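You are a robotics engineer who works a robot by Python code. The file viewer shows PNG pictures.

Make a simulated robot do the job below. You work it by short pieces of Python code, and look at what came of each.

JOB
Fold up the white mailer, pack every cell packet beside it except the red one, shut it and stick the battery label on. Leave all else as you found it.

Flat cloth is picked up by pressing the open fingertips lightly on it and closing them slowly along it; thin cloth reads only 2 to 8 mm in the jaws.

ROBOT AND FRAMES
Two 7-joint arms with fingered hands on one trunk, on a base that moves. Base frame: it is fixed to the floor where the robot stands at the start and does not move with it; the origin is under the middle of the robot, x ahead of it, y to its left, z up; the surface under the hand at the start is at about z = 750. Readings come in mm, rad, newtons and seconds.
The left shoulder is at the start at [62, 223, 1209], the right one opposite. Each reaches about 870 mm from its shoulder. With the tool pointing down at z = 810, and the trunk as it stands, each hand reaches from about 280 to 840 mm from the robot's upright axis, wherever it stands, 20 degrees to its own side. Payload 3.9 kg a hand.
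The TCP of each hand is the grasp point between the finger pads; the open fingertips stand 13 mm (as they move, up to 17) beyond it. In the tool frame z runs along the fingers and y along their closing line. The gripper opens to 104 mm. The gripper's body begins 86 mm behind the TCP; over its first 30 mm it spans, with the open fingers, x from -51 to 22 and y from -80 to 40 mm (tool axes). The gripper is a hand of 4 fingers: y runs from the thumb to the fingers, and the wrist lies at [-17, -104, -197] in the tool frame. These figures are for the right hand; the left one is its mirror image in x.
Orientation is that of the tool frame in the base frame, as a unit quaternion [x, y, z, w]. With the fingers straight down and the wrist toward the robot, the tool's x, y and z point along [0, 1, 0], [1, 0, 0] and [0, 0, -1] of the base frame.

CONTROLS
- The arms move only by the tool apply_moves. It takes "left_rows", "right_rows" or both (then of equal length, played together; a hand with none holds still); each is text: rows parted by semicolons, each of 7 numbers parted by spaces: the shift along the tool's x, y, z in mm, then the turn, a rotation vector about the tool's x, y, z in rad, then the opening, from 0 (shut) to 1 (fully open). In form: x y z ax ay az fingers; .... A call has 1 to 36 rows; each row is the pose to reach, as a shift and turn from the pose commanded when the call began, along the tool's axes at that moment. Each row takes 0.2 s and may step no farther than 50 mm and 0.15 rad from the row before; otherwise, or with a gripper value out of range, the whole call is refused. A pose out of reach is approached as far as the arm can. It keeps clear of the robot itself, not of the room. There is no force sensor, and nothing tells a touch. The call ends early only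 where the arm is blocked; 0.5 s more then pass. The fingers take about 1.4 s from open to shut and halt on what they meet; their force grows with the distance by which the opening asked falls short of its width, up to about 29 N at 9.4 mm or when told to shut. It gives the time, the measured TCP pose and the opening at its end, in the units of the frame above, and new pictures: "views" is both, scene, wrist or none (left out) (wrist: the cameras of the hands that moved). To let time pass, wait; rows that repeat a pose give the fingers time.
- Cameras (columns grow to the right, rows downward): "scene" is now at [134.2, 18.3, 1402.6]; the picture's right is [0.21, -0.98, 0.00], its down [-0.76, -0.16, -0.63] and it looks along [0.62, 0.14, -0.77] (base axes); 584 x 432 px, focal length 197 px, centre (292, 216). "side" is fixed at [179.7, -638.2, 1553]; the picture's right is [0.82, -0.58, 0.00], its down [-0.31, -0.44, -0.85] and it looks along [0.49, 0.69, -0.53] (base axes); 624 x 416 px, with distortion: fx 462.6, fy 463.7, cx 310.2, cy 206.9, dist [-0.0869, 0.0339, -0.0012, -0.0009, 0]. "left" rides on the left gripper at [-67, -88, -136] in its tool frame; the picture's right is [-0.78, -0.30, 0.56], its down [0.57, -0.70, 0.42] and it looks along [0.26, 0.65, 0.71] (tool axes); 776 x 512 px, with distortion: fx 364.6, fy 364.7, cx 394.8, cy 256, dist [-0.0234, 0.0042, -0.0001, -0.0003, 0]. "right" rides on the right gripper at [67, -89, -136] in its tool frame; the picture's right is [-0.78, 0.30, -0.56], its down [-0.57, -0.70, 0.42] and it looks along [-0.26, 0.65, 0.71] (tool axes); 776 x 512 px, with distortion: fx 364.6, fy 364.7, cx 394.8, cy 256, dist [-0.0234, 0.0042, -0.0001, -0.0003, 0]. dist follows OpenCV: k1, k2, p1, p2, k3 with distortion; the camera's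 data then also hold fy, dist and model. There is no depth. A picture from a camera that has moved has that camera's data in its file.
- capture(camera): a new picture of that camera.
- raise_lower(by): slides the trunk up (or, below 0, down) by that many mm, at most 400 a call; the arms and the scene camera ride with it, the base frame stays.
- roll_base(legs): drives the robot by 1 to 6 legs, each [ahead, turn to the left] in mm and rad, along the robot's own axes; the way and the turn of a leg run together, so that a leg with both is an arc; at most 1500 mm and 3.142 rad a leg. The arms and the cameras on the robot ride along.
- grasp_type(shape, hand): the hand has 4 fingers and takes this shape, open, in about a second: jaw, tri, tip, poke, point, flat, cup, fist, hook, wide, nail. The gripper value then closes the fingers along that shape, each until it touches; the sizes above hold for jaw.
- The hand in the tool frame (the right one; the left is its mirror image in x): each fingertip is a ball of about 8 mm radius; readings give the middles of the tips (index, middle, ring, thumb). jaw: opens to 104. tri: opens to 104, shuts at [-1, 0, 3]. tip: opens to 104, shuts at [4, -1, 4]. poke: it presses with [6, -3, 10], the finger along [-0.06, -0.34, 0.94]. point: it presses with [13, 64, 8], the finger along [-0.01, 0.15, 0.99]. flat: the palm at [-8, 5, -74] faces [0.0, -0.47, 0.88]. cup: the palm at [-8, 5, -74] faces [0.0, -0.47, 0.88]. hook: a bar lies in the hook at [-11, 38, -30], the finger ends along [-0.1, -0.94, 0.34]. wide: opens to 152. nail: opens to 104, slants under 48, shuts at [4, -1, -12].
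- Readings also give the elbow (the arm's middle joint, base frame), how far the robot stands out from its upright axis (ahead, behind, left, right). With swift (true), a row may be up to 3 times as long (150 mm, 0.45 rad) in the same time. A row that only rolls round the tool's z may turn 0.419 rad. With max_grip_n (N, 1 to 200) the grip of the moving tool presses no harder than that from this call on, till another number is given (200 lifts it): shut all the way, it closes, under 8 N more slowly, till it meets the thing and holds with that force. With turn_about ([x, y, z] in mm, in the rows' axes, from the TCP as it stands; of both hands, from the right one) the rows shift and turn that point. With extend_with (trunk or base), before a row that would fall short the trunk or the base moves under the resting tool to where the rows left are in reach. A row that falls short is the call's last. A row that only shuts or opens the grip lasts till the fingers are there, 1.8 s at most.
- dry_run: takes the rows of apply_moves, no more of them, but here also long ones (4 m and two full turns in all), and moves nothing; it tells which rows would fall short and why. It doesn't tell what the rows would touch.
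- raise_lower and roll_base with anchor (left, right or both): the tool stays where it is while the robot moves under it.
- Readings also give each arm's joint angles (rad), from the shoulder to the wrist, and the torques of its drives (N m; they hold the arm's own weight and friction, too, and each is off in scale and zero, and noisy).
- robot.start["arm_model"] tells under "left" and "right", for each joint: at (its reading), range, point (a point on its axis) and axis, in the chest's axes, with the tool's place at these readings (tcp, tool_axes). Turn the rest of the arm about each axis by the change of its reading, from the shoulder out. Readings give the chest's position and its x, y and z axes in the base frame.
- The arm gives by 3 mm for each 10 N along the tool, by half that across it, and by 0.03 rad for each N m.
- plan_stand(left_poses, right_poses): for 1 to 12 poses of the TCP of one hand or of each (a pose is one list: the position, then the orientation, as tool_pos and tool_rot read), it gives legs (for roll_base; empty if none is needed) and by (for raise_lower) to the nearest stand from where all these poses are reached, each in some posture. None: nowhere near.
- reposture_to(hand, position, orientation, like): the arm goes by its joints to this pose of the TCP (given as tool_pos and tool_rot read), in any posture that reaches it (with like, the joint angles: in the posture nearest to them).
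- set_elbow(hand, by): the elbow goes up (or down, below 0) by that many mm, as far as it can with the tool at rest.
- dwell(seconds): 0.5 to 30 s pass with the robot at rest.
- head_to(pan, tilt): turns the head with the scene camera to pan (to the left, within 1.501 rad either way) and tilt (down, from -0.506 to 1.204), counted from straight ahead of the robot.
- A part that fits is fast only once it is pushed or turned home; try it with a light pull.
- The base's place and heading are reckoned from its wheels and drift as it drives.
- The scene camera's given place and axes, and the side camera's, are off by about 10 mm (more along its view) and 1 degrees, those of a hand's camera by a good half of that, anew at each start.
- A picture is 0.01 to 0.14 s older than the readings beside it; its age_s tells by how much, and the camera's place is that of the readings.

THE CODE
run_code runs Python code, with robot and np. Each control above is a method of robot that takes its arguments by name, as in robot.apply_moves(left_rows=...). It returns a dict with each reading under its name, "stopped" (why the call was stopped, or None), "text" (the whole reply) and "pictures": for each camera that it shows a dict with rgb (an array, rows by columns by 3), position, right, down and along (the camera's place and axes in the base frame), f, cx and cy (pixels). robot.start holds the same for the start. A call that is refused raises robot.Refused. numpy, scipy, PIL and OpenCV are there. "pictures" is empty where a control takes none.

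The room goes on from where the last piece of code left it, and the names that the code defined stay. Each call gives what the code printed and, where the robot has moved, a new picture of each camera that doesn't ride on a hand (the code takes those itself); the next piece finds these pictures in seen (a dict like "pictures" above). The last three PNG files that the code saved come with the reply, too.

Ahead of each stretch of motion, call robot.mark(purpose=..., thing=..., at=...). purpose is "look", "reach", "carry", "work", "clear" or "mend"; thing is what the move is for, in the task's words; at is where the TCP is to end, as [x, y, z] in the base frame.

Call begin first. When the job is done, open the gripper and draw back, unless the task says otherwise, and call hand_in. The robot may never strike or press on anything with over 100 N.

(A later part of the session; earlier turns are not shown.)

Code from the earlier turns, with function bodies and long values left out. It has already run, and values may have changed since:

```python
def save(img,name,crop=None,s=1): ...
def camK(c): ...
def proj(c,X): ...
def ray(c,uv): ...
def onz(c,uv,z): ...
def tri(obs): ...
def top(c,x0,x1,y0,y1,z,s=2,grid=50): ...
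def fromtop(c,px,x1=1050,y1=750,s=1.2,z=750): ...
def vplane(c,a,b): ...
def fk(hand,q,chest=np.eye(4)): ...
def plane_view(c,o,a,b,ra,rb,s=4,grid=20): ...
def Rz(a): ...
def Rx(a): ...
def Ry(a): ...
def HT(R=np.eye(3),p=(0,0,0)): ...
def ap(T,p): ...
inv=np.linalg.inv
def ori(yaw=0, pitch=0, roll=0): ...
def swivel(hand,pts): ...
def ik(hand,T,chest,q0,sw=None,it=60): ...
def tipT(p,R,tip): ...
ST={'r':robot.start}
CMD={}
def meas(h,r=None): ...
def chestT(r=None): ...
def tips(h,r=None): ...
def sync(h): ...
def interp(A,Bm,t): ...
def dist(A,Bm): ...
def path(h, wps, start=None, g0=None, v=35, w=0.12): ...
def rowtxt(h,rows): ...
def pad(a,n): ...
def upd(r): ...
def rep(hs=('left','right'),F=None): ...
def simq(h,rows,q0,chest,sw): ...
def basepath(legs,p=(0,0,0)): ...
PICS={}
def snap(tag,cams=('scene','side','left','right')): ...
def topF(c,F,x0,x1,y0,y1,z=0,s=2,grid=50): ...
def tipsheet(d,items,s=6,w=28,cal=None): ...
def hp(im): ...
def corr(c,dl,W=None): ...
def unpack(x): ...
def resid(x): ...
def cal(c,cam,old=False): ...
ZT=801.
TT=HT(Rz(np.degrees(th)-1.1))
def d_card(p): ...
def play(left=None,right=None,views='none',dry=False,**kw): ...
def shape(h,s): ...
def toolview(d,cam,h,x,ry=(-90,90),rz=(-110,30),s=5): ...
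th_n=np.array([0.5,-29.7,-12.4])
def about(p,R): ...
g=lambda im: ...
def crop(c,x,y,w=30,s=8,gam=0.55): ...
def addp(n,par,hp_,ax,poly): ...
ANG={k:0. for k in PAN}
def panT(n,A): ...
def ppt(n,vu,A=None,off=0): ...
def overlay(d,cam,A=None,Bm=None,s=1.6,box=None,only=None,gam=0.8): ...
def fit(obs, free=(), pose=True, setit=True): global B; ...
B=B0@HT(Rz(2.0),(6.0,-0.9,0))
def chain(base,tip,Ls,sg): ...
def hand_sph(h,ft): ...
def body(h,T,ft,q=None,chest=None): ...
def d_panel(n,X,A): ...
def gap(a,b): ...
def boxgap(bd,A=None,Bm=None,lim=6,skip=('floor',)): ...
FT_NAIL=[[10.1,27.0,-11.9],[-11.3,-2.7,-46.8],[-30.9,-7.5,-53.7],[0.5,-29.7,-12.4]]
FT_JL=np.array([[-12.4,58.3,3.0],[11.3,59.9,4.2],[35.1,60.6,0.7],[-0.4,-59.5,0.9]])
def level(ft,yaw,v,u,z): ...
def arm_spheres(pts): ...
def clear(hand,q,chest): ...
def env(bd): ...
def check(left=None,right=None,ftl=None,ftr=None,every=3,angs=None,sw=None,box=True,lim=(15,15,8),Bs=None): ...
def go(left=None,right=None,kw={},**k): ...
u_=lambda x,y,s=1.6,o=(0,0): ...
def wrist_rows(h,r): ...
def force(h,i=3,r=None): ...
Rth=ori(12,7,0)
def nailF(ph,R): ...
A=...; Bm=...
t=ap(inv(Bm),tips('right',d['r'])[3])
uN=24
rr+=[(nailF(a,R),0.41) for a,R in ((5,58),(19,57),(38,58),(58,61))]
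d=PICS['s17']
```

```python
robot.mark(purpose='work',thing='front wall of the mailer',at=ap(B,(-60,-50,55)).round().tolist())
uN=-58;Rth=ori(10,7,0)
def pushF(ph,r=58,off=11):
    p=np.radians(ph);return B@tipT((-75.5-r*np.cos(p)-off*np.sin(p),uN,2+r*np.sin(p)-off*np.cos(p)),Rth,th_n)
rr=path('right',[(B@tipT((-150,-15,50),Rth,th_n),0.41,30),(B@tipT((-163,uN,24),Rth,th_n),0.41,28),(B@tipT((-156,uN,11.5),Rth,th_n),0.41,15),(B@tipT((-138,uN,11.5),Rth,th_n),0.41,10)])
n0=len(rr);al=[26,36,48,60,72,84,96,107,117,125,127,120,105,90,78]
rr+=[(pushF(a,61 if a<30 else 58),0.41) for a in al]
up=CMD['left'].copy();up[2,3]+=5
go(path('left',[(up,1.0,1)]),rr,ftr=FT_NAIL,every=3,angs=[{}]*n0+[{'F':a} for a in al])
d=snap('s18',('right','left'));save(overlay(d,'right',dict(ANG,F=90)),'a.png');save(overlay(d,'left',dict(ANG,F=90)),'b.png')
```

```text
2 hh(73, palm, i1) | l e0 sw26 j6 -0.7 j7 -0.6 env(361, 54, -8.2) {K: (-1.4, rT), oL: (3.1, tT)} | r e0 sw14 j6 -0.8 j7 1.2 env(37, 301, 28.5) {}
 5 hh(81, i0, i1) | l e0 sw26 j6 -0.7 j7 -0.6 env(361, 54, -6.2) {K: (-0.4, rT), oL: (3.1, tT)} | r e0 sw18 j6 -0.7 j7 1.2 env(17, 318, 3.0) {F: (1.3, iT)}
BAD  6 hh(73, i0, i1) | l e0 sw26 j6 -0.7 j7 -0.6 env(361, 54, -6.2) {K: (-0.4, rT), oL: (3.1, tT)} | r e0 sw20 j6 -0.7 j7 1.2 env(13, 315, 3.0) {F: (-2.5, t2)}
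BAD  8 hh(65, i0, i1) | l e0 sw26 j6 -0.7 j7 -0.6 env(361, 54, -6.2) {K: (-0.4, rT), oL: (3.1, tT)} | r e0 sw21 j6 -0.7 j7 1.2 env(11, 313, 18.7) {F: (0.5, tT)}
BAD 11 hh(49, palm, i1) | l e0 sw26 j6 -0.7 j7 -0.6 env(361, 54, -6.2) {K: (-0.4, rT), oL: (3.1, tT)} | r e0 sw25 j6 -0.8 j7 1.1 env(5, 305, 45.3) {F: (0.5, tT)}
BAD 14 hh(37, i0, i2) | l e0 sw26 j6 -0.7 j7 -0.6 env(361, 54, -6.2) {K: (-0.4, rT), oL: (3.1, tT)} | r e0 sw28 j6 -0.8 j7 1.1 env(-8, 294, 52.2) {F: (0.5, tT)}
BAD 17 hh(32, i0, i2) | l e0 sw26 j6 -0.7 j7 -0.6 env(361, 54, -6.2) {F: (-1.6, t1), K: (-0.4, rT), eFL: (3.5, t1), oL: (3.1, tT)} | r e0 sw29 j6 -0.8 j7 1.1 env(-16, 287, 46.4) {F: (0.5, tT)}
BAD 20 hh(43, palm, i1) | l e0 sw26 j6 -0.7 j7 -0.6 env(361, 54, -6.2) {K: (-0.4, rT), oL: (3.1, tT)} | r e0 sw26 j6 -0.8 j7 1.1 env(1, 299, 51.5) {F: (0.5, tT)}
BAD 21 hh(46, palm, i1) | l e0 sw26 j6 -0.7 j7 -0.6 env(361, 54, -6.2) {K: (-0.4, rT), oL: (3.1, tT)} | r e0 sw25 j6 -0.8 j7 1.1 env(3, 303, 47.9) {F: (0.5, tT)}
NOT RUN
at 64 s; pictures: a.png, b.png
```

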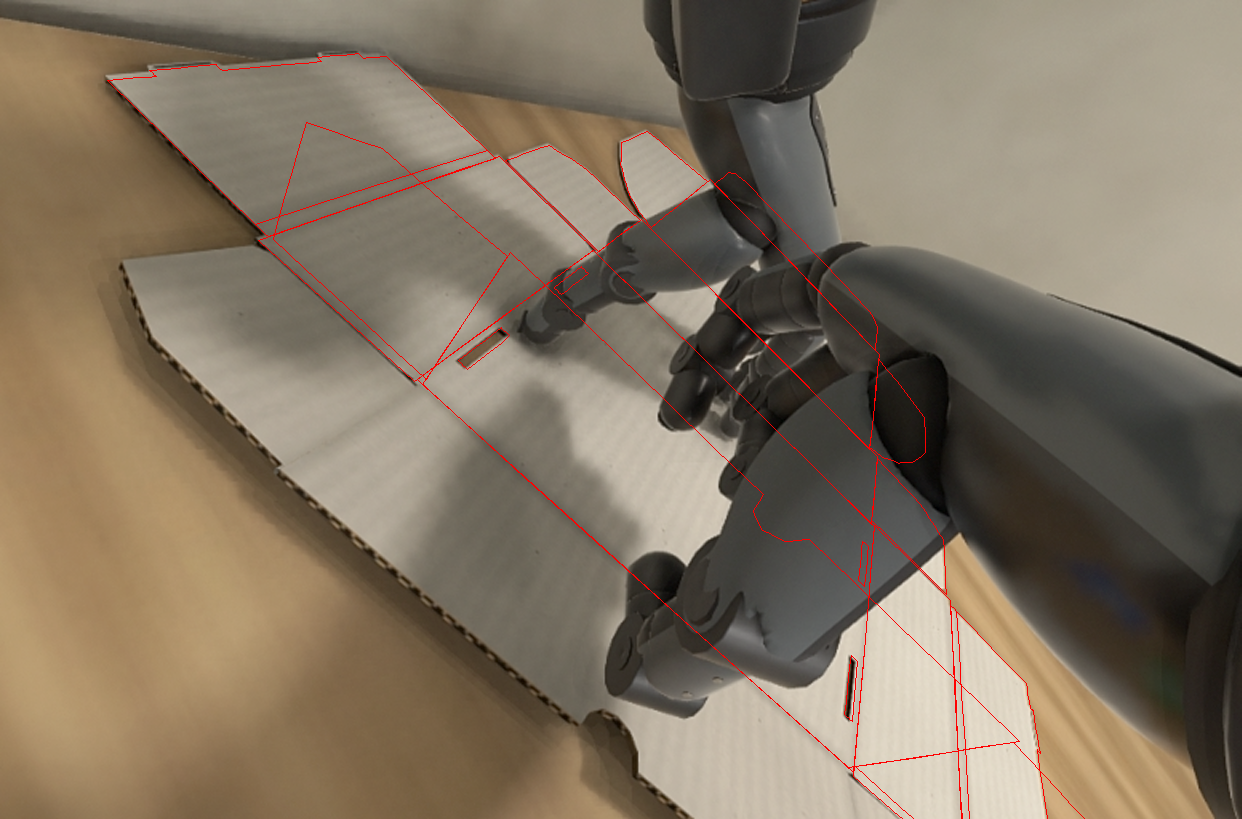

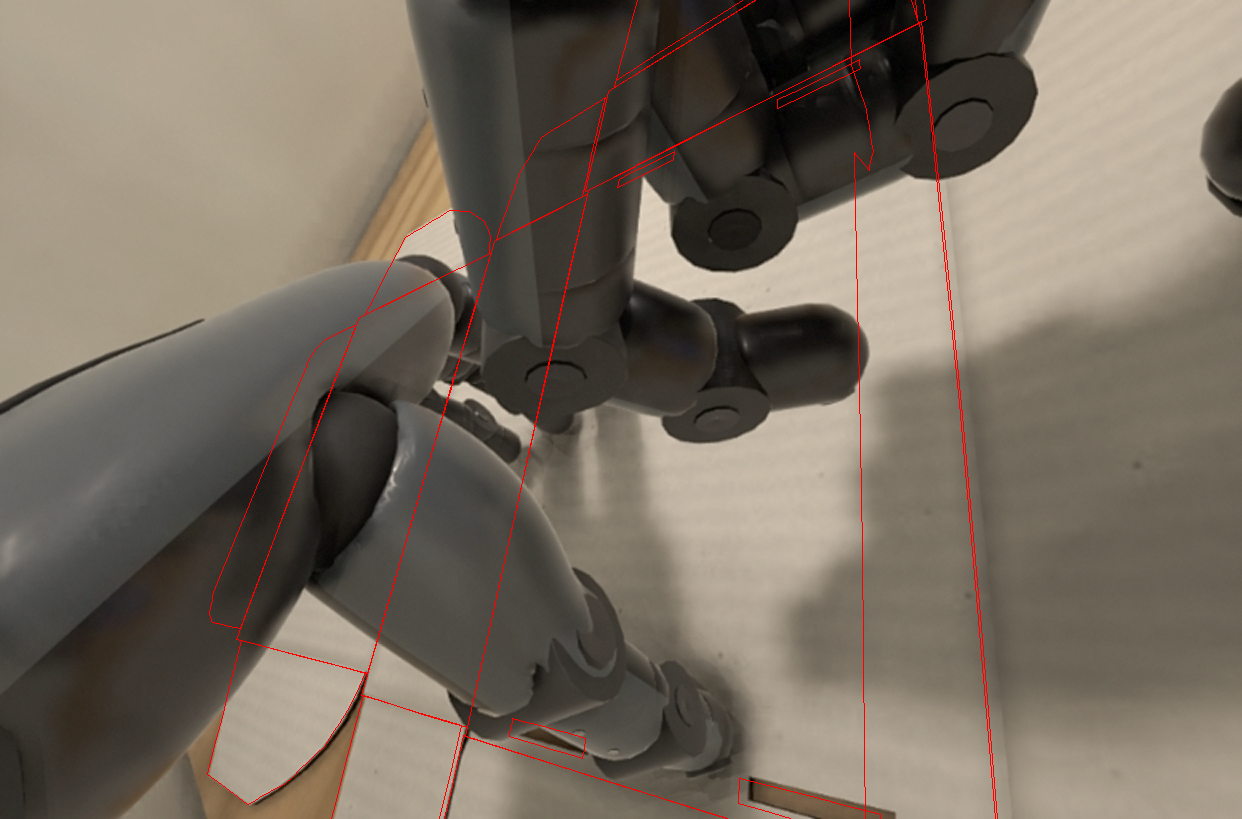

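```python
Bn=TT@HT(Rz(12),(700,270,ZT))
keys=[('now',CMD['right']),('ins',pushF(20)),('end',pushF(127)),('wing',Bn@tipT((190,-172,8),ori(55,7),th_n)),('back',Bn@tipT((60,-60,55),ori(100,0),th_n)),('flap',Bn@tipT((0,-275,8),ori(80,7),th_n)),('pinch',Bn@HT(ori(90),(0,-115,30)))]
rp=ST['r']['robot x, y, heading']
for dx,dz in ((0,0),(0,60),(0,100),(70,60),(70,100)):
    ch=chestT().copy();ch[:3,3]+=ch[:3,0]*dx;ch[2,3]+=dz;print(dx,dz)
    for n,T in keys:
        o=[];q=ST['r']['right_joint angles']
        for sw in (-10,10,30,50,70,90):
            q,e=ik('right',T,ch,q,sw);o.append('%4.0f%s'%(clear('right',q,ch)[0],'!' if e>2 else ' '))
        print('  %6s'%n,' '.join(o),'j4 %.1f'%q[3])
Dc=cal(PICS['s3']['side'],'side');ch=chestT(PICS['s3']['r'])
for uv in [(100,303),(57,160),(113,308),(135,385)]:
    p,v=ray(Dc,[uv]);p=ap(inv(ch),p);v=ch[:3,:3].T@v[0]
    print(uv,[(p+v*(y-p[1])/v[1]+[0,0,1388]).round() for y in (-70,0,70)])
```

```text
0 0
     now   90    49    10    -0    40    87  j4 1.7
     ins   49    21    -6   -25   -21    11  j4 1.6
     end   49    11   -21   -15    24    65  j4 1.6
    wing  132!  130!  128!  128!  127!  126! j4 0.0
    back   29     2     5    32    75   122  j4 1.2
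    flap  -52   -52   -45   -24     6    43  j4 1.4
   pinch   -6   -38   -27     4    47    91  j4 1.6
0 60
     now  102    69    38    35    64   100  j4 1.4
     ins   54    32     9    -7    -3    20  j4 1.3
     end   57    26     6    13    41    72  j4 1.3
    wing  109!  108!  107!  107!  106!  107! j4 0.4
    back   84    74    76    91   114   139  j4 0.9
    flap   -4    -5     1    16    36    61  j4 1.1
   pinch   16     2    13    36    67    97  j4 1.4
0 100
     now  110    82    62    61    81   110  j4 1.2
     ins   58    40    21     9    12    30  j4 1.1
     end   64    41    29    34    55    79  j4 1.1
    wing  126!  126!  126!  125!  125!  124! j4 0.4
    back  201!  201!  199!  197!  197!  196! j4 0.0
    flap   44    43    45    51    60    71  j4 0.7
   pinch   40    34    40    56    78   100  j4 1.1
70 60
     now   79    39    21    46    88   127  j4 1.6
     ins   44    15    -8   -12    14    46  j4 1.5
     end   47    14     1    24    61    94  j4 1.5
    wing  114   112   113   117   125   132  j4 0.5
    back   53    34    44    76   122   167  j4 1.3
    flap  -11   -14    -6    11    37    69  j4 1.3
   pinch   17    -2    11    40    80   116  j4 1.6
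70 100
     now   88    59    47    66    98   132  j4 1.4
     ins   48    24     5     3    22    49  j4 1.2
     end   56    31    23    40    69    98  j4 1.3
    wing  146!  145!  144!  143!  143!  144! j4 0.4
    back   92    81    88   112   143   172  j4 1.1
    flap   23    20    26    39    57    79  j4 1.1
   pinch   36    26    36    60    89   117  j4 1.4
(100, 303) [array([-57., -70., 954.]), array([ -4.,   0., 882.]), array([ 48.,  70., 809.])]
(57, 160) [array([ -51.,  -70., 1247.]), array([   1.,    0., 1210.]), array([  54.,   70., 1172.])]
(113, 308) [array([-33., -70., 920.]), array([ 22.,   0., 843.]), array([ 77.,  70., 767.])]
(135, 385) [array([-40., -70., 691.]), array([ 14.,   0., 587.]), array([ 68.,  70., 484.])]
at 64 s; pictures: none, as the robot has not moved
```

```python
r=ST['r'];ch=chestT();ch2=ch.copy();ch2[2,3]+=100
for dx in (0,40,80):
    c3=ch2.copy();c3[:3,3]+=ch[:3,0]*dx
    print(dx,[env(body(h,c3@inv(ch)@meas(h),r[h+'_fingertips'],r[h+'_joint angles'],c3)) for h in ('left','right')])
okk=all(min(env(body(h,c3@inv(ch)@meas(h),r[h+'_fingertips'],r[h+'_joint angles'],c3))[:2])>18 for h in ('left','right'))
if okk:
    robot.mark(purpose='reach',thing='front wall of the mailer',at=(meas('right')[:3,3]+ch[:3,0]*80+[0,0,98]).round().tolist())
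    r=upd(robot.raise_lower(by=98));print(r['stopped'],r['chest position'])
    for h in ('left','right'): sync(h)
    d=snap('s19')
    r=upd(robot.roll_base(legs=[[80,0]]));print(r['stopped'],r['robot x, y, heading'],r['stands out'])
    for h in ('left','right'): sync(h)
    rep();d=snap('s20');save(overlay(d,'right'),'a.png');save(overlay(d,'left'),'b.png')
```

```text
0 [(350, 54, 103.2), (106, 230, 154.8)]
40 [(371, 39, 103.2), (91, 216, 154.9)]
80 [(395, 25, 103.3), (82, 201, 154.9)]
None [223.0, 169.3, 1486.3]
None [290.0, 210.0, 0.565] [606.0, 239.0, 341.0, 346.0]
left jaw w 100.0 tcp [90.5 63.5 95.3] err [ 2.3  1.3 -1. ] 0.004 sw 27 clr 443 16 q [0.314, 0.225, -0.702, 1.225, 0.709, -0.71, -0.604]
   tips [[111.6, 7.4, 94.1], [131.4, 18.8, 93.8], [152.1, 31.3, 97.7], [57.7, 115.4, 92.7]]
right nail w 43.0 tcp [ -8.1  35.7 149.1] err [ 3.2  1.3 -2. ] 0.005 sw 10 clr 75 263 q [-0.059, 0.253, -0.956, 1.59, -0.593, -0.89, 1.119]
   tips [[15.9, 49.7, 164.6], [-13.5, 23.4, 193.6], [-15.8, 2.7, 201.5], [-38.5, 30.1, 159.0]]
at 67 s; pictures: scene, side, a.png, b.png
```

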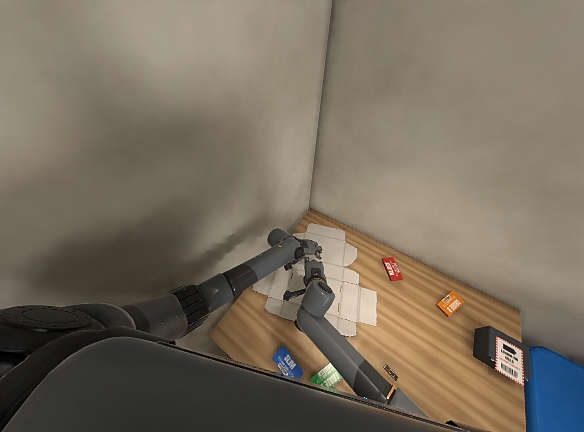

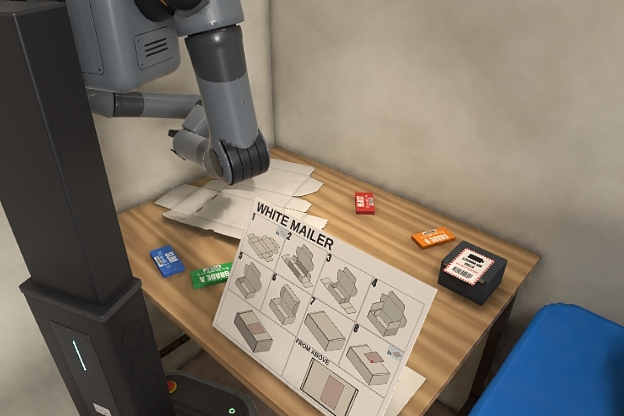

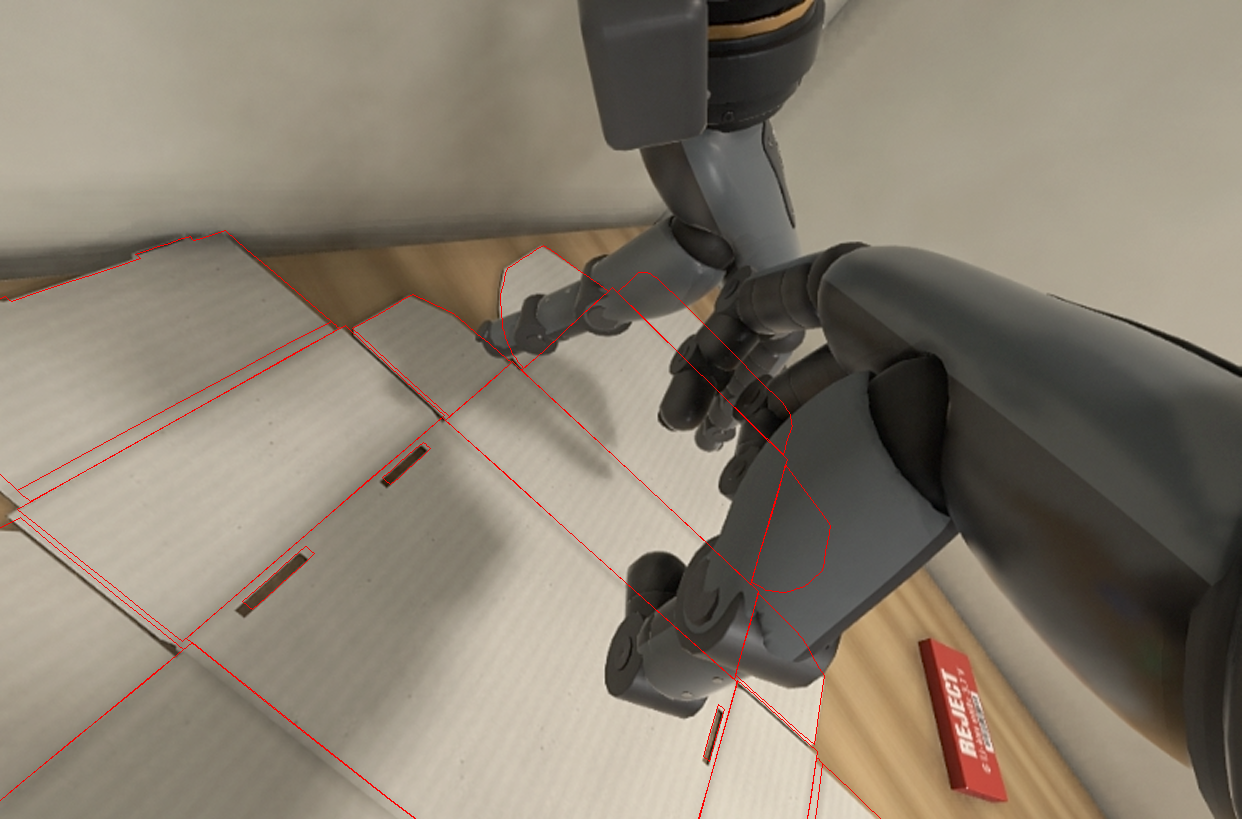

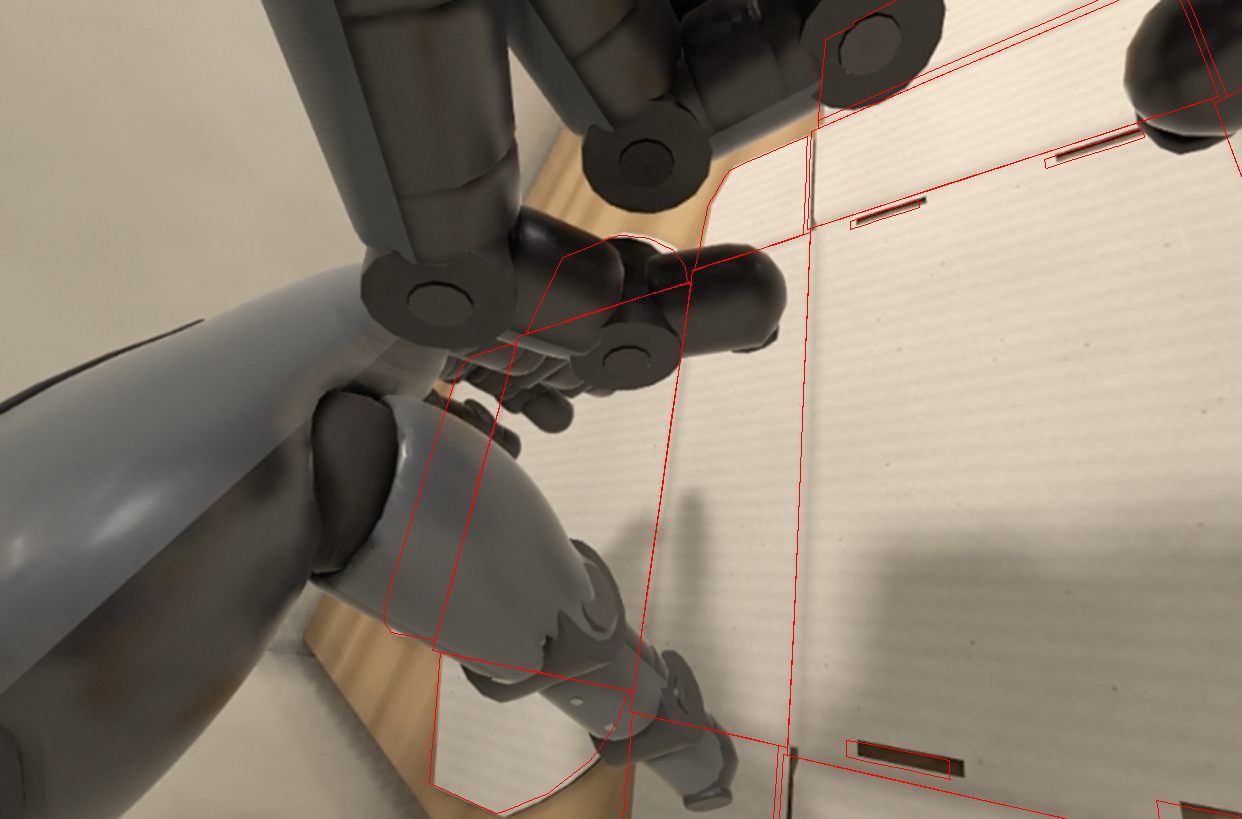

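```python
d=PICS['s20']
fit([(d,'right','floor',(-39.5,112),u_(273,584)),(d,'right','floor',(39.5,112),u_(405,467)),(d,'right','floor',(39.5,-112),u_(714,735)),(d,'right','iL',(70,265.5),u_(228,230)),(d,'left','floor',(39.5,112),u_(910,759)),(d,'left','floor',(39.5,-112),u_(891,211)),(d,'left','floor',(-39.5,-112),u_(1098,146))])
uN=-58
def pushF(ph,r=58,off=11):
    p=np.radians(ph);return B@tipT((-75.5-r*np.cos(p)-off*np.sin(p),uN,2+r*np.sin(p)-off*np.cos(p)),ori(10,np.interp(ph,(20,80),(15,3)),0),th_n)
Ri=ori(10,15,0)
rr=path('right',[(B@tipT((-135,-35,75),Ri,th_n),0.41,40),(B@tipT((-165,uN,30),Ri,th_n),0.41,30),(B@tipT((-157,uN,12.5),Ri,th_n),0.41,12),(B@tipT((-140,uN,12.5),Ri,th_n),0.41,10)])
n0=len(rr);al=[26,36,48,60,72,84,96,107,117,124,127]
rr+=[(pushF(a,61 if a<30 else 58),0.41) for a in al]
rl=path('left',[(B@level(FT_JL,-45,36,55,30),1.0,22),(B@level(FT_JL,-45,36,55,14),1.0,8),(B@level(FT_JL,-45,36,55,4),1.0,4)])
check(rl,rr,FT_JL,FT_NAIL,every=3,angs=[{}]*n0+[{'F':a} for a in al],lim=(15,10,8))
```

```text
fit pose [-2.9 -0.6 -0. ] {} res [ 1.4 -1.1 -0.4 -0.4 -0.5  1.3 -4.6  1.8 -3.3 -0.8 -0.8  0.1  1.8 -1. ]
 2 hh(42, cam, palm) | l e0 sw14 j6 -0.6 j7 -0.4 env(354, 59, 37.5) {} | r e0 sw4 j6 -0.6 j7 1.6 env(58, 273, 87.7) {}
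 5 hh(88, cam, palm) | l e0 sw9 j6 -0.4 j7 -0.4 env(344, 77, 5.5) {K: (3.4, mT)} | r e0 sw4 j6 -0.6 j7 2.1 env(34, 328, 21.5) {}
 8 hh(86, cam, palm) | l e0 sw8 j6 -0.4 j7 -0.4 env(346, 79, -4.5) {K: (-6.6, mT)} | r e0 sw10 j6 -0.6 j7 2.2 env(23, 323, 4.0) {F: (1.5, tT)}
11 hh(77, cam, palm) | l e0 sw8 j6 -0.4 j7 -0.4 env(346, 79, -4.5) {K: (-6.6, mT)} | r e0 sw11 j6 -0.5 j7 2.0 env(22, 316, 18.7) {F: (0.5, tT)}
14 hh(67, palm, i1) | l e0 sw8 j6 -0.4 j7 -0.4 env(346, 79, -4.5) {K: (-6.6, mT)} | r e0 sw12 j6 -0.6 j7 1.4 env(28, 305, 45.3) {F: (0.5, tT)}
17 hh(45, palm, i1) | l e0 sw8 j6 -0.4 j7 -0.4 env(346, 79, -4.5) {K: (-6.6, mT)} | r e0 sw18 j6 -0.6 j7 1.3 env(30, 294, 52.2) {F: (0.5, tT)}
20 hh(38, i0, i1) | l e0 sw8 j6 -0.4 j7 -0.4 env(346, 79, -4.5) {K: (-6.6, mT)} | r e0 sw20 j6 -0.6 j7 1.3 env(29, 288, 46.4) {F: (0.5, tT)}
at 67 s; pictures: none, as the robot has not moved
```

```python
robot.mark(purpose='work',thing='front wall of the mailer',at=ap(B,(-20,-52,45)).round().tolist())
back=[(pushF(a),0.41) for a in (115,98,80)]
r=play(rl,rr+back,dry=True)
if 'every row' in r['text']:
    play(rl,rr);f=force('right');d=snap('s21',('right','left'))
    play(right=back);print('force at 127',f,'after',force('right'));rep()
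    d=snap('s22',('right','left'))
    save(overlay(PICS['s21'],'right',dict(ANG,F=127),s=1.3),'c.png')
    save(overlay(d,'right',dict(ANG,F=90)),'a.png');save(overlay(d,'left',dict(ANG,F=90)),'b.png')
```

```text
DRY 24 ['every row is in reach']
force at 127 [ 1.1 -0.5  0.4] after [-2.2  0.  -1. ]
left jaw w 93.3 tcp [37.5 56.6 12.2] err [1.5 1.6 5.9] 0.006 sw 16 clr 389 61 q [0.199, 0.108, -0.766, 0.99, 0.374, -0.396, -0.271]
   tips [[70.4, 6.4, 11.1], [87.3, 21.8, 10.9], [104.7, 38.5, 14.9], [-3.6, 97.2, 9.2]]
right nail w 43.2 tcp [-66.6 -53.4  46.5] err [-0.1 -0.2  0.1] 0.005 sw 17 clr 24 362 q [-0.19, 0.38, -0.908, 1.408, -0.744, -0.604, 1.339]
   tips [[-41.6, -39.5, 60.4], [-69.6, -65.2, 91.4], [-71.6, -85.7, 99.7], [-96.4, -58.4, 57.9]]
at 74 s; pictures: scene, side, c.png, a.png, b.png
```

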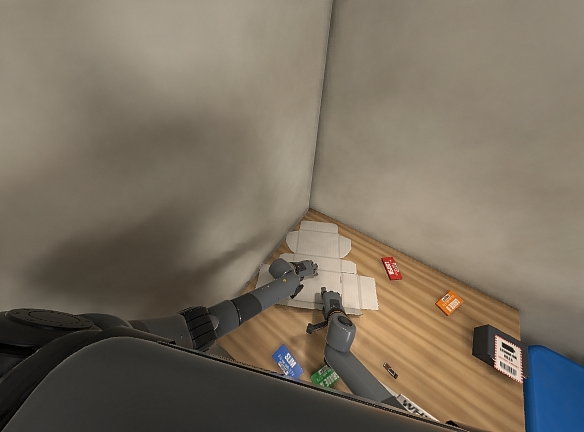

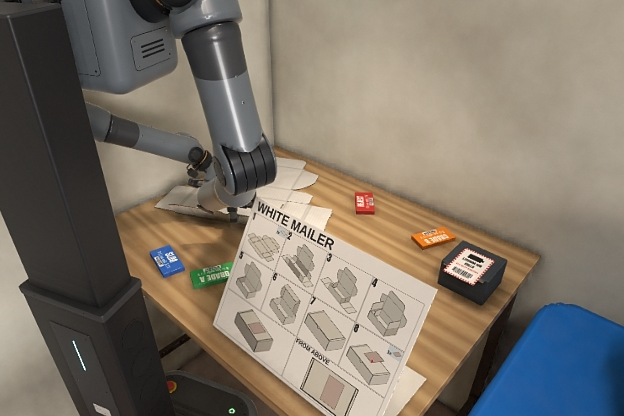

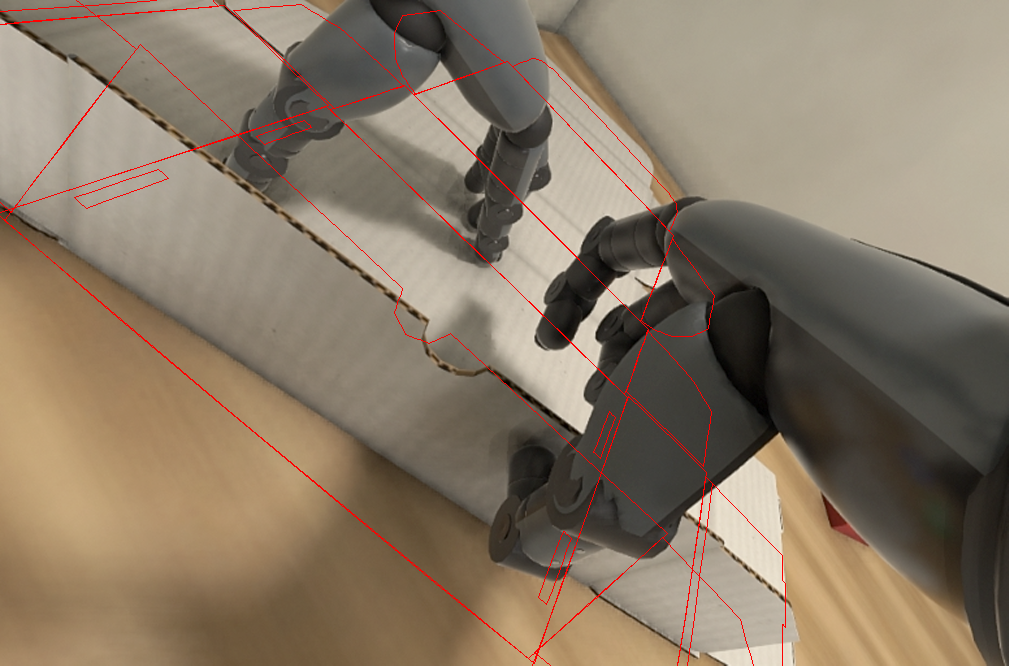

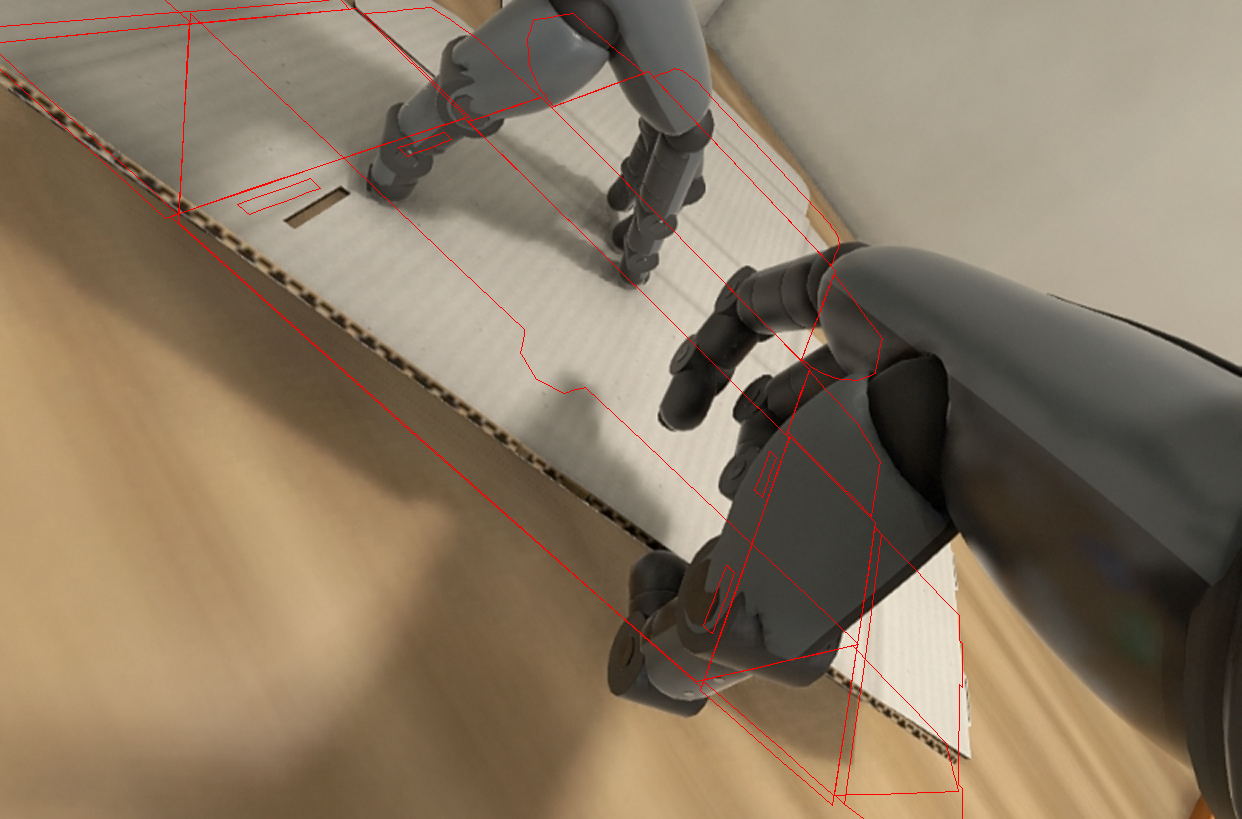

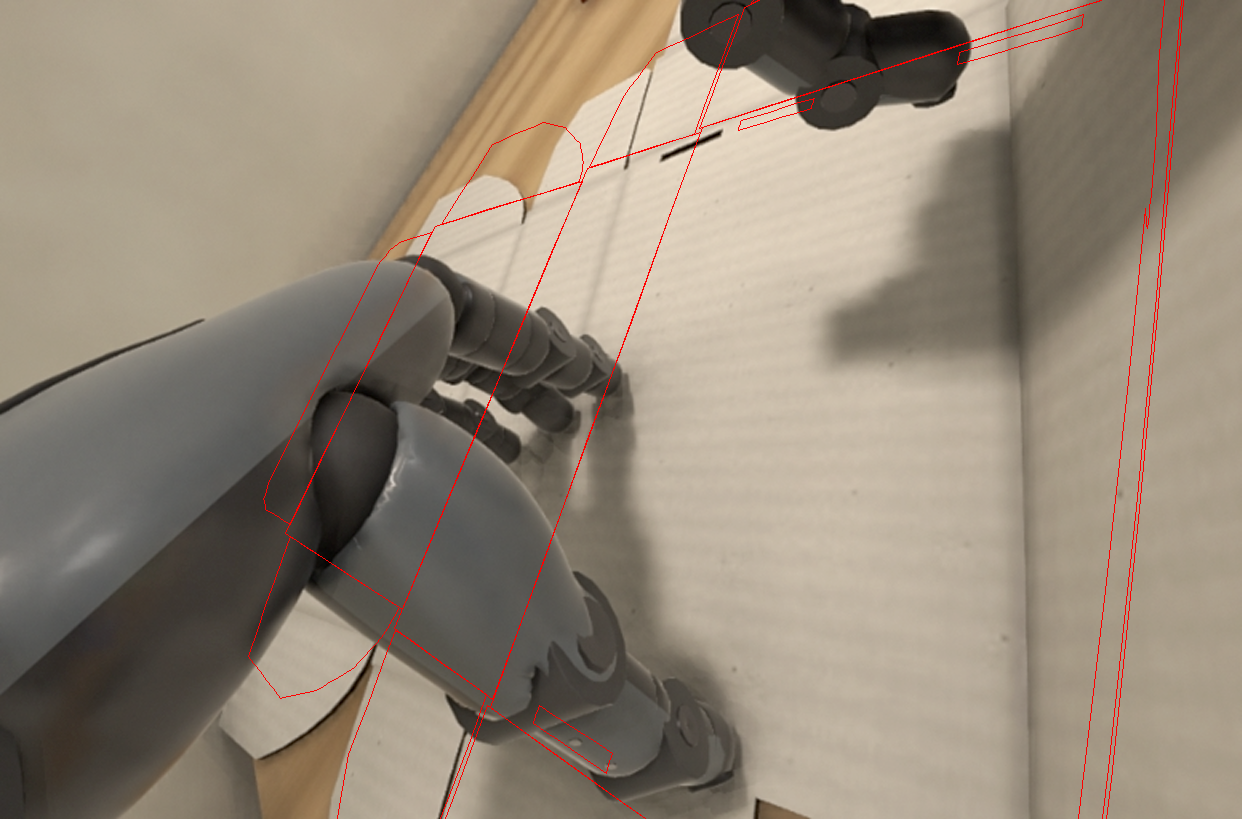

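```python
d=PICS['s22'];ANG['F']=70
fit([(d,'right','floor',(-39.5,112),u_(317,207)),(d,'right','iR',(-70,-265.5),u_(970,756)),(d,'right','oL',(77,190),u_(354,5)),(d,'left','floor',(39.5,-112),u_(691,145)),(d,'left','eKR',(79,-115.5),u_(627,167)),(d,'left','wL',(267,169),u_(219,713)),(d,'left','floor',(-24,109.5),u_(757,800)),(d,'right','eFR',(-129,-186.5),u_(958,762))],free=('F',))
save(overlay(d,'right'),'a.png')
d=PICS['s21'];A0_=ANG['F'];ANG['F']=110
fit([(d,'right','F',(-146.5,10.5),u_(428,320,1.3)),(d,'right','F',(-146.5,-10.5),u_(494,369,1.3)),(d,'right','F',(-146.5,115.5),u_(72,56,1.3))],free=('F',),pose=False,setit=False);ANG['F']=A0_
def where(): print('T pos',ap(inv(TT),B[:3,3]),'rot %.1f'%np.degrees(np.arctan2(*(inv(TT)@B)[1::-1,0])))
where();print(ap(inv(TT),ap(B,[(70,265.5,0),(267,169,0),(354,97,0),(360,-85,0)])));rep()
```

```text
fit pose [23.1 -3.6  7.7] {'F': np.float64(55.5)} res [ 2.3  0.4  1.3  5.3 -7.1 -2.6  1.  -0.4 -2.1  0.7  0.8  3.4 -4.9 -1.6  2.8  1.4]
fit pose [-0. -0.  0.] {'F': np.float64(94.3)} res [-0.4 -0.  -6.4 -4.1 -1.3 -4.5]
T pos [766.3 281.2 801. ] rot 26.3
[[ 711.5  550.3  801. ]
 [ 930.9  551.   801. ]
 [1040.8  524.9  801. ]
 [1126.7  364.4  801. ]]
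left jaw w 93.3 tcp [22.4 57.7 12.2] err [1.7 1.3 5.9] 0.006 sw 16 clr 389 61 q [0.199, 0.108, -0.766, 0.99, 0.374, -0.396, -0.271]
   tips [[48.2, 3.6, 11.1], [67.0, 16.6, 10.9], [86.5, 30.7, 14.9], [-12.9, 103.5, 9.2]]
right nail w 43.2 tcp [-95.6 -37.3  46.5] err [-0.2 -0.2  0.1] 0.005 sw 17 clr 24 362 q [-0.19, 0.38, -0.908, 1.408, -0.744, -0.604, 1.339]
   tips [[-69.0, -26.9, 60.4], [-100.2, -48.5, 91.4], [-104.9, -68.7, 99.7], [-125.8, -38.2, 57.9]]
at 74 s; pictures: a.png
```

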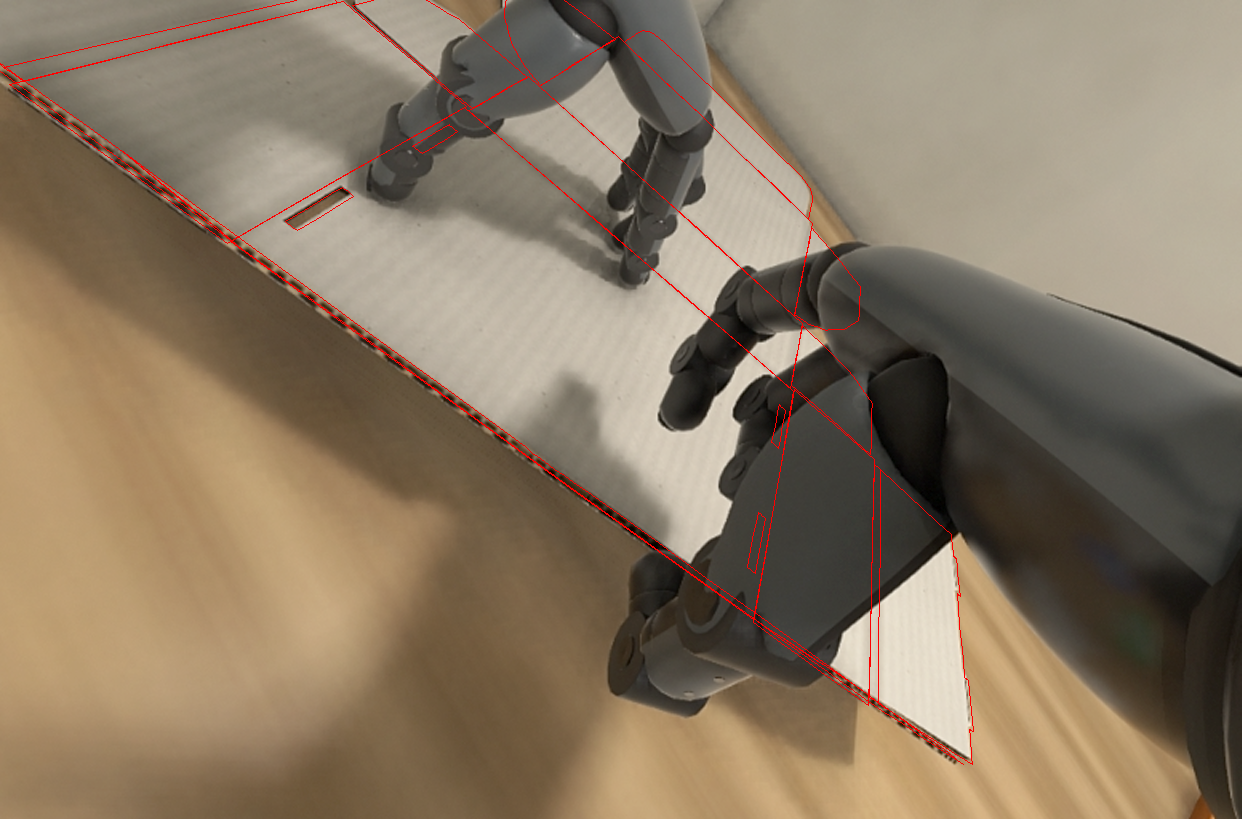

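```python
uN=-45
def pushF(ph,r=58,off=11):
    p=np.radians(ph);return B@tipT((-75.5-r*np.cos(p)-off*np.sin(p),uN,2+r*np.sin(p)-off*np.cos(p)),ori(0,np.interp(ph,(20,80),(15,4)),0),th_n)
al=[50,60,72,84,96,107,117,125,130,131,118,100,82]
rr=path('right',[(pushF(50,62,14),0.41,10)]);n0=len(rr)-1
rr+=[(pushF(a),0.41) for a in al[1:]]
dn=CMD['left'].copy();dn[2,3]-=6
rl=path('left',[(dn,1.0,3)])
robot.mark(purpose='work',thing='front wall of the mailer',at=ap(B,(-66,-45,48)).round().tolist())
if go(rl,rr,ftr=FT_NAIL,every=4,angs=[{}]*n0+[{'F':a} for a in al]):
    d=snap('s23',('right','left'));ANG['F']=90
    save(overlay(d,'right'),'a.png')
```

```text
3 hh(54, palm, i1) | l e0 sw15 j6 -0.4 j7 -0.3 env(347, 69, -11.2) {K: (-7.8, rT)} | r e0 sw14 j6 -0.6 j7 1.4 env(29, 303, 45.3) {F: (0.5, tT)}
 7 hh(36, i0, i1) | l e0 sw15 j6 -0.4 j7 -0.3 env(347, 69, -11.2) {K: (-7.8, rT)} | r e0 sw19 j6 -0.6 j7 1.3 env(36, 282, 50.2) {F: (0.5, tT)}
11 hh(36, i0, i2) | l e0 sw15 j6 -0.4 j7 -0.3 env(347, 69, -11.2) {K: (-7.8, rT)} | r e0 sw19 j6 -0.6 j7 1.3 env(36, 282, 49.9) {F: (0.5, tT)}
13 hh(48, palm, i1) | l e0 sw15 j6 -0.4 j7 -0.3 env(347, 69, -11.2) {K: (-7.8, rT)} | r e0 sw16 j6 -0.6 j7 1.3 env(30, 298, 49.4) {F: (0.5, tT)}
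DRY 14 ['every row is in reach']
left jaw w 93.7 tcp [23.3 54.8 12.6] err [ 2.7 -1.5 12.3] 0.012 sw 16 clr 387 63 q [0.206, 0.099, -0.764, 0.972, 0.37, -0.387, -0.269]
   tips [[49.3, 0.8, 11.8], [67.3, 14.4, 10.9], [87.5, 28.0, 15.9], [-11.9, 102.0, 9.7]]
right nail w 42.9 tcp [-63.3 -46.9  47.9] err [ 0.6 -1.4  0.3] 0.006 sw 15 clr 26 354 q [-0.159, 0.312, -0.831, 1.344, -0.735, -0.585, 1.302]
   tips [[-36.6, -37.5, 62.3], [-69.2, -57.8, 92.7], [-74.9, -77.7, 100.9], [-93.8, -46.5, 58.7]]
at 79 s; pictures: scene, side, a.png
```

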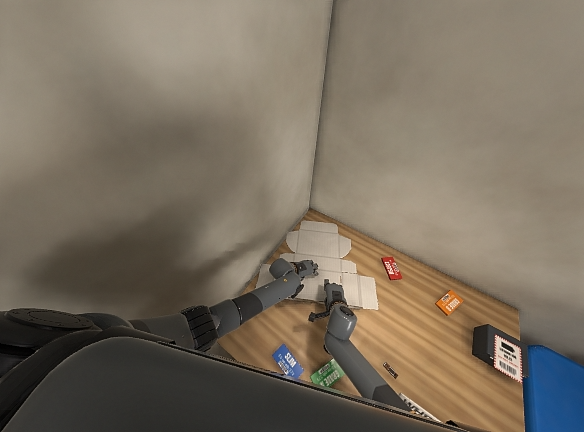

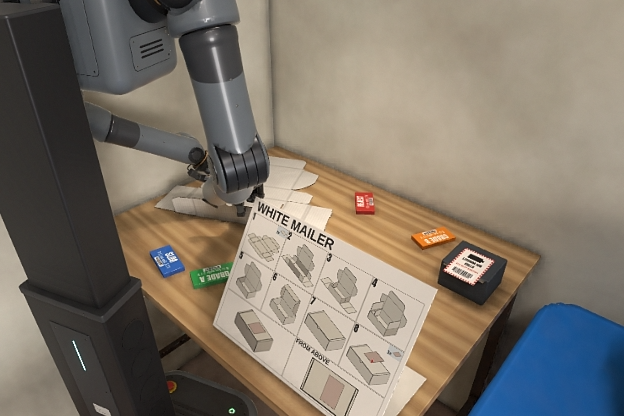

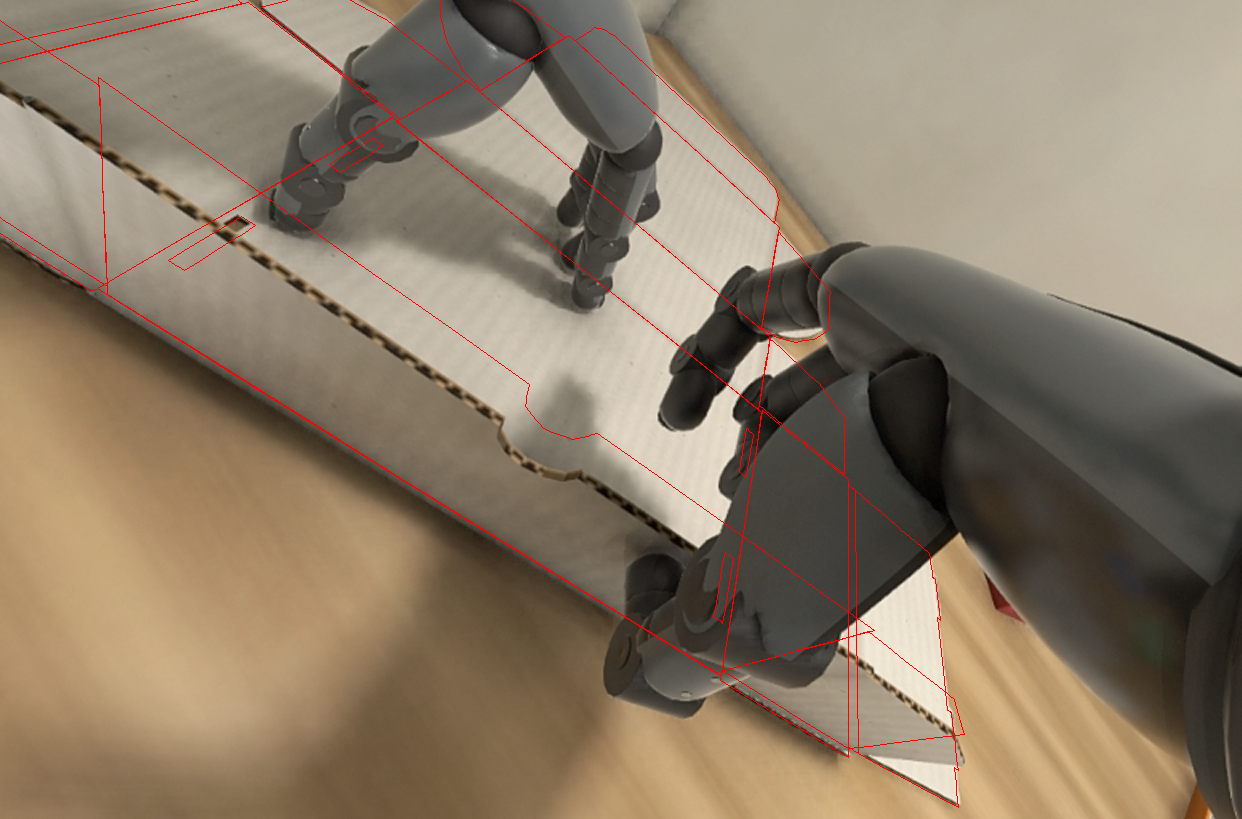

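```python
d=PICS['s23'];ANG['F']=81
fit([(d,'right','F',(-146.5,10.5),u_(502,419)),(d,'right','F',(-146.5,-10.5),u_(583,475)),(d,'right','F',(-146.5,115.5),u_(27,100))],free=('F',),pose=False)
robot.mark(purpose='look',thing='front wall of the mailer',at=ap(B,(-80,-45,44)).round().tolist())
play(right=[(pushF(68),0.41)]);d=snap('s24',('right','left'));save(overlay(d,'right'),'a.png');print(force('right'))
```

```text
fit pose [-0.  0. -0.] {'F': np.float64(79.0)} res [ 0.9  3.5 -3.6 -0.   3.7  1.2]
[-0.9  0.8 -0.4]
at 80 s; pictures: scene, side, a.png
```

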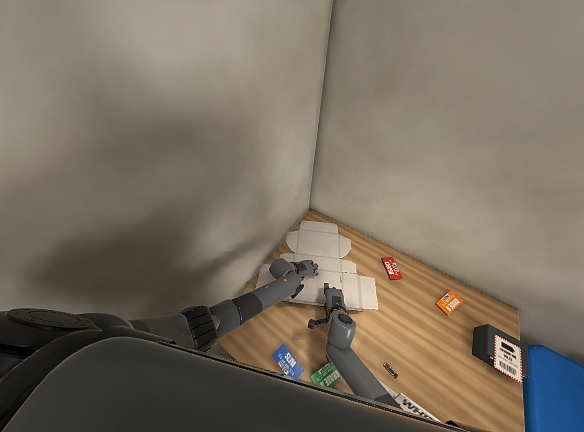

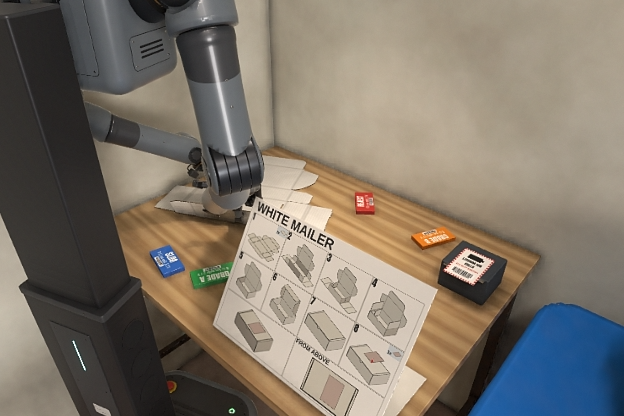

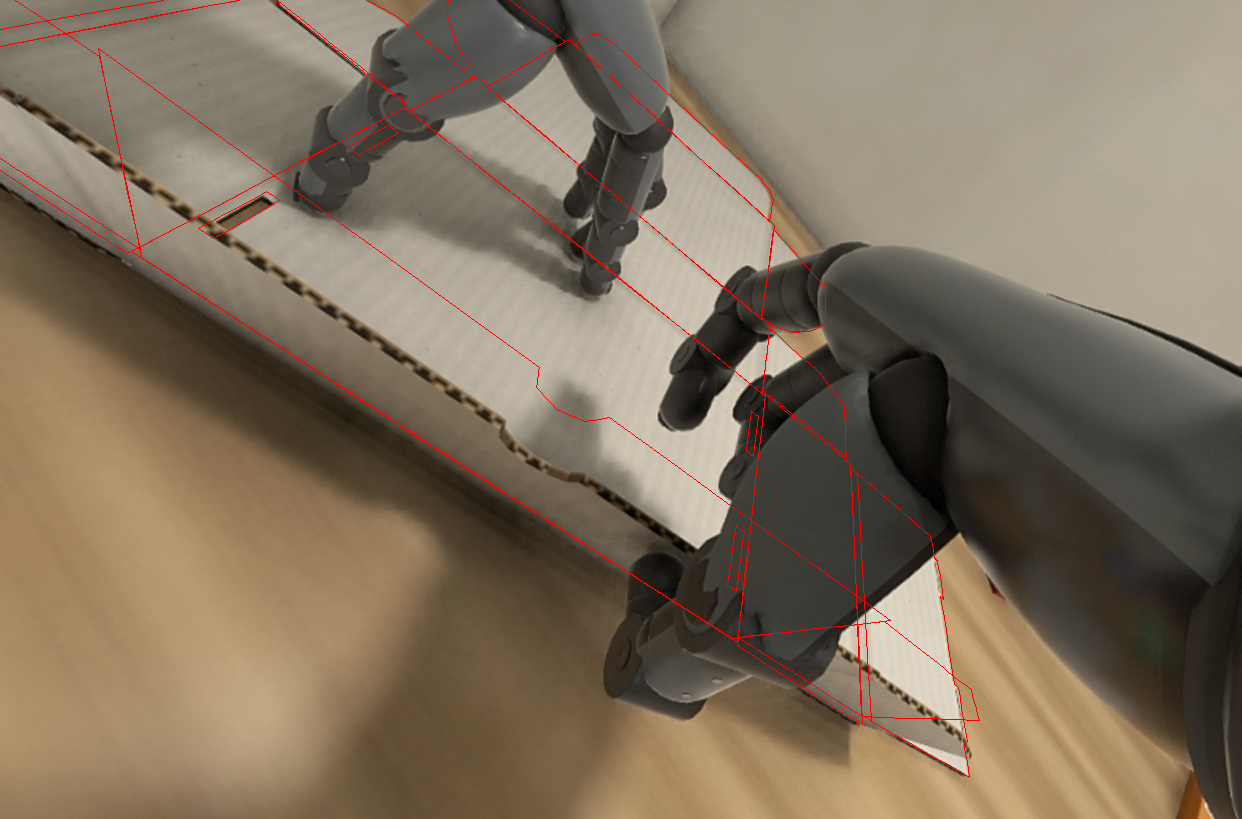

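```python
d=PICS['s24']
fit([(d,'right','F',(-146.5,10.5),u_(503,421)),(d,'right','F',(-146.5,-10.5),u_(585,477)),(d,'right','F',(-146.5,115.5),u_(19,98))],free=('F',),pose=False)
play(right=[(pushF(55,60,13),0.41),(pushF(42,62,14),0.41)]);d=snap('s25',('right','left'));save(overlay(d,'right'),'a.png');rep(['right'])
```

```text
fit pose [ 0. -0.  0.] {'F': np.float64(65.2)} res [-0.6  1.  -4.4 -1.8 -1.2 -4.2]
right nail w 43.3 tcp [-99.3 -44.4  26.5] err [ 0.2  1.1 -0.1] 0.005 sw 11 clr 20 377 q [-0.241, 0.318, -0.801, 1.222, -1.297, -0.469, 1.805]
   tips [[-74.4, -34.9, 43.9], [-110.4, -55.3, 70.3], [-117.0, -75.2, 77.8], [-131.3, -44.3, 33.3]]
at 84 s; pictures: scene, side, a.png
```

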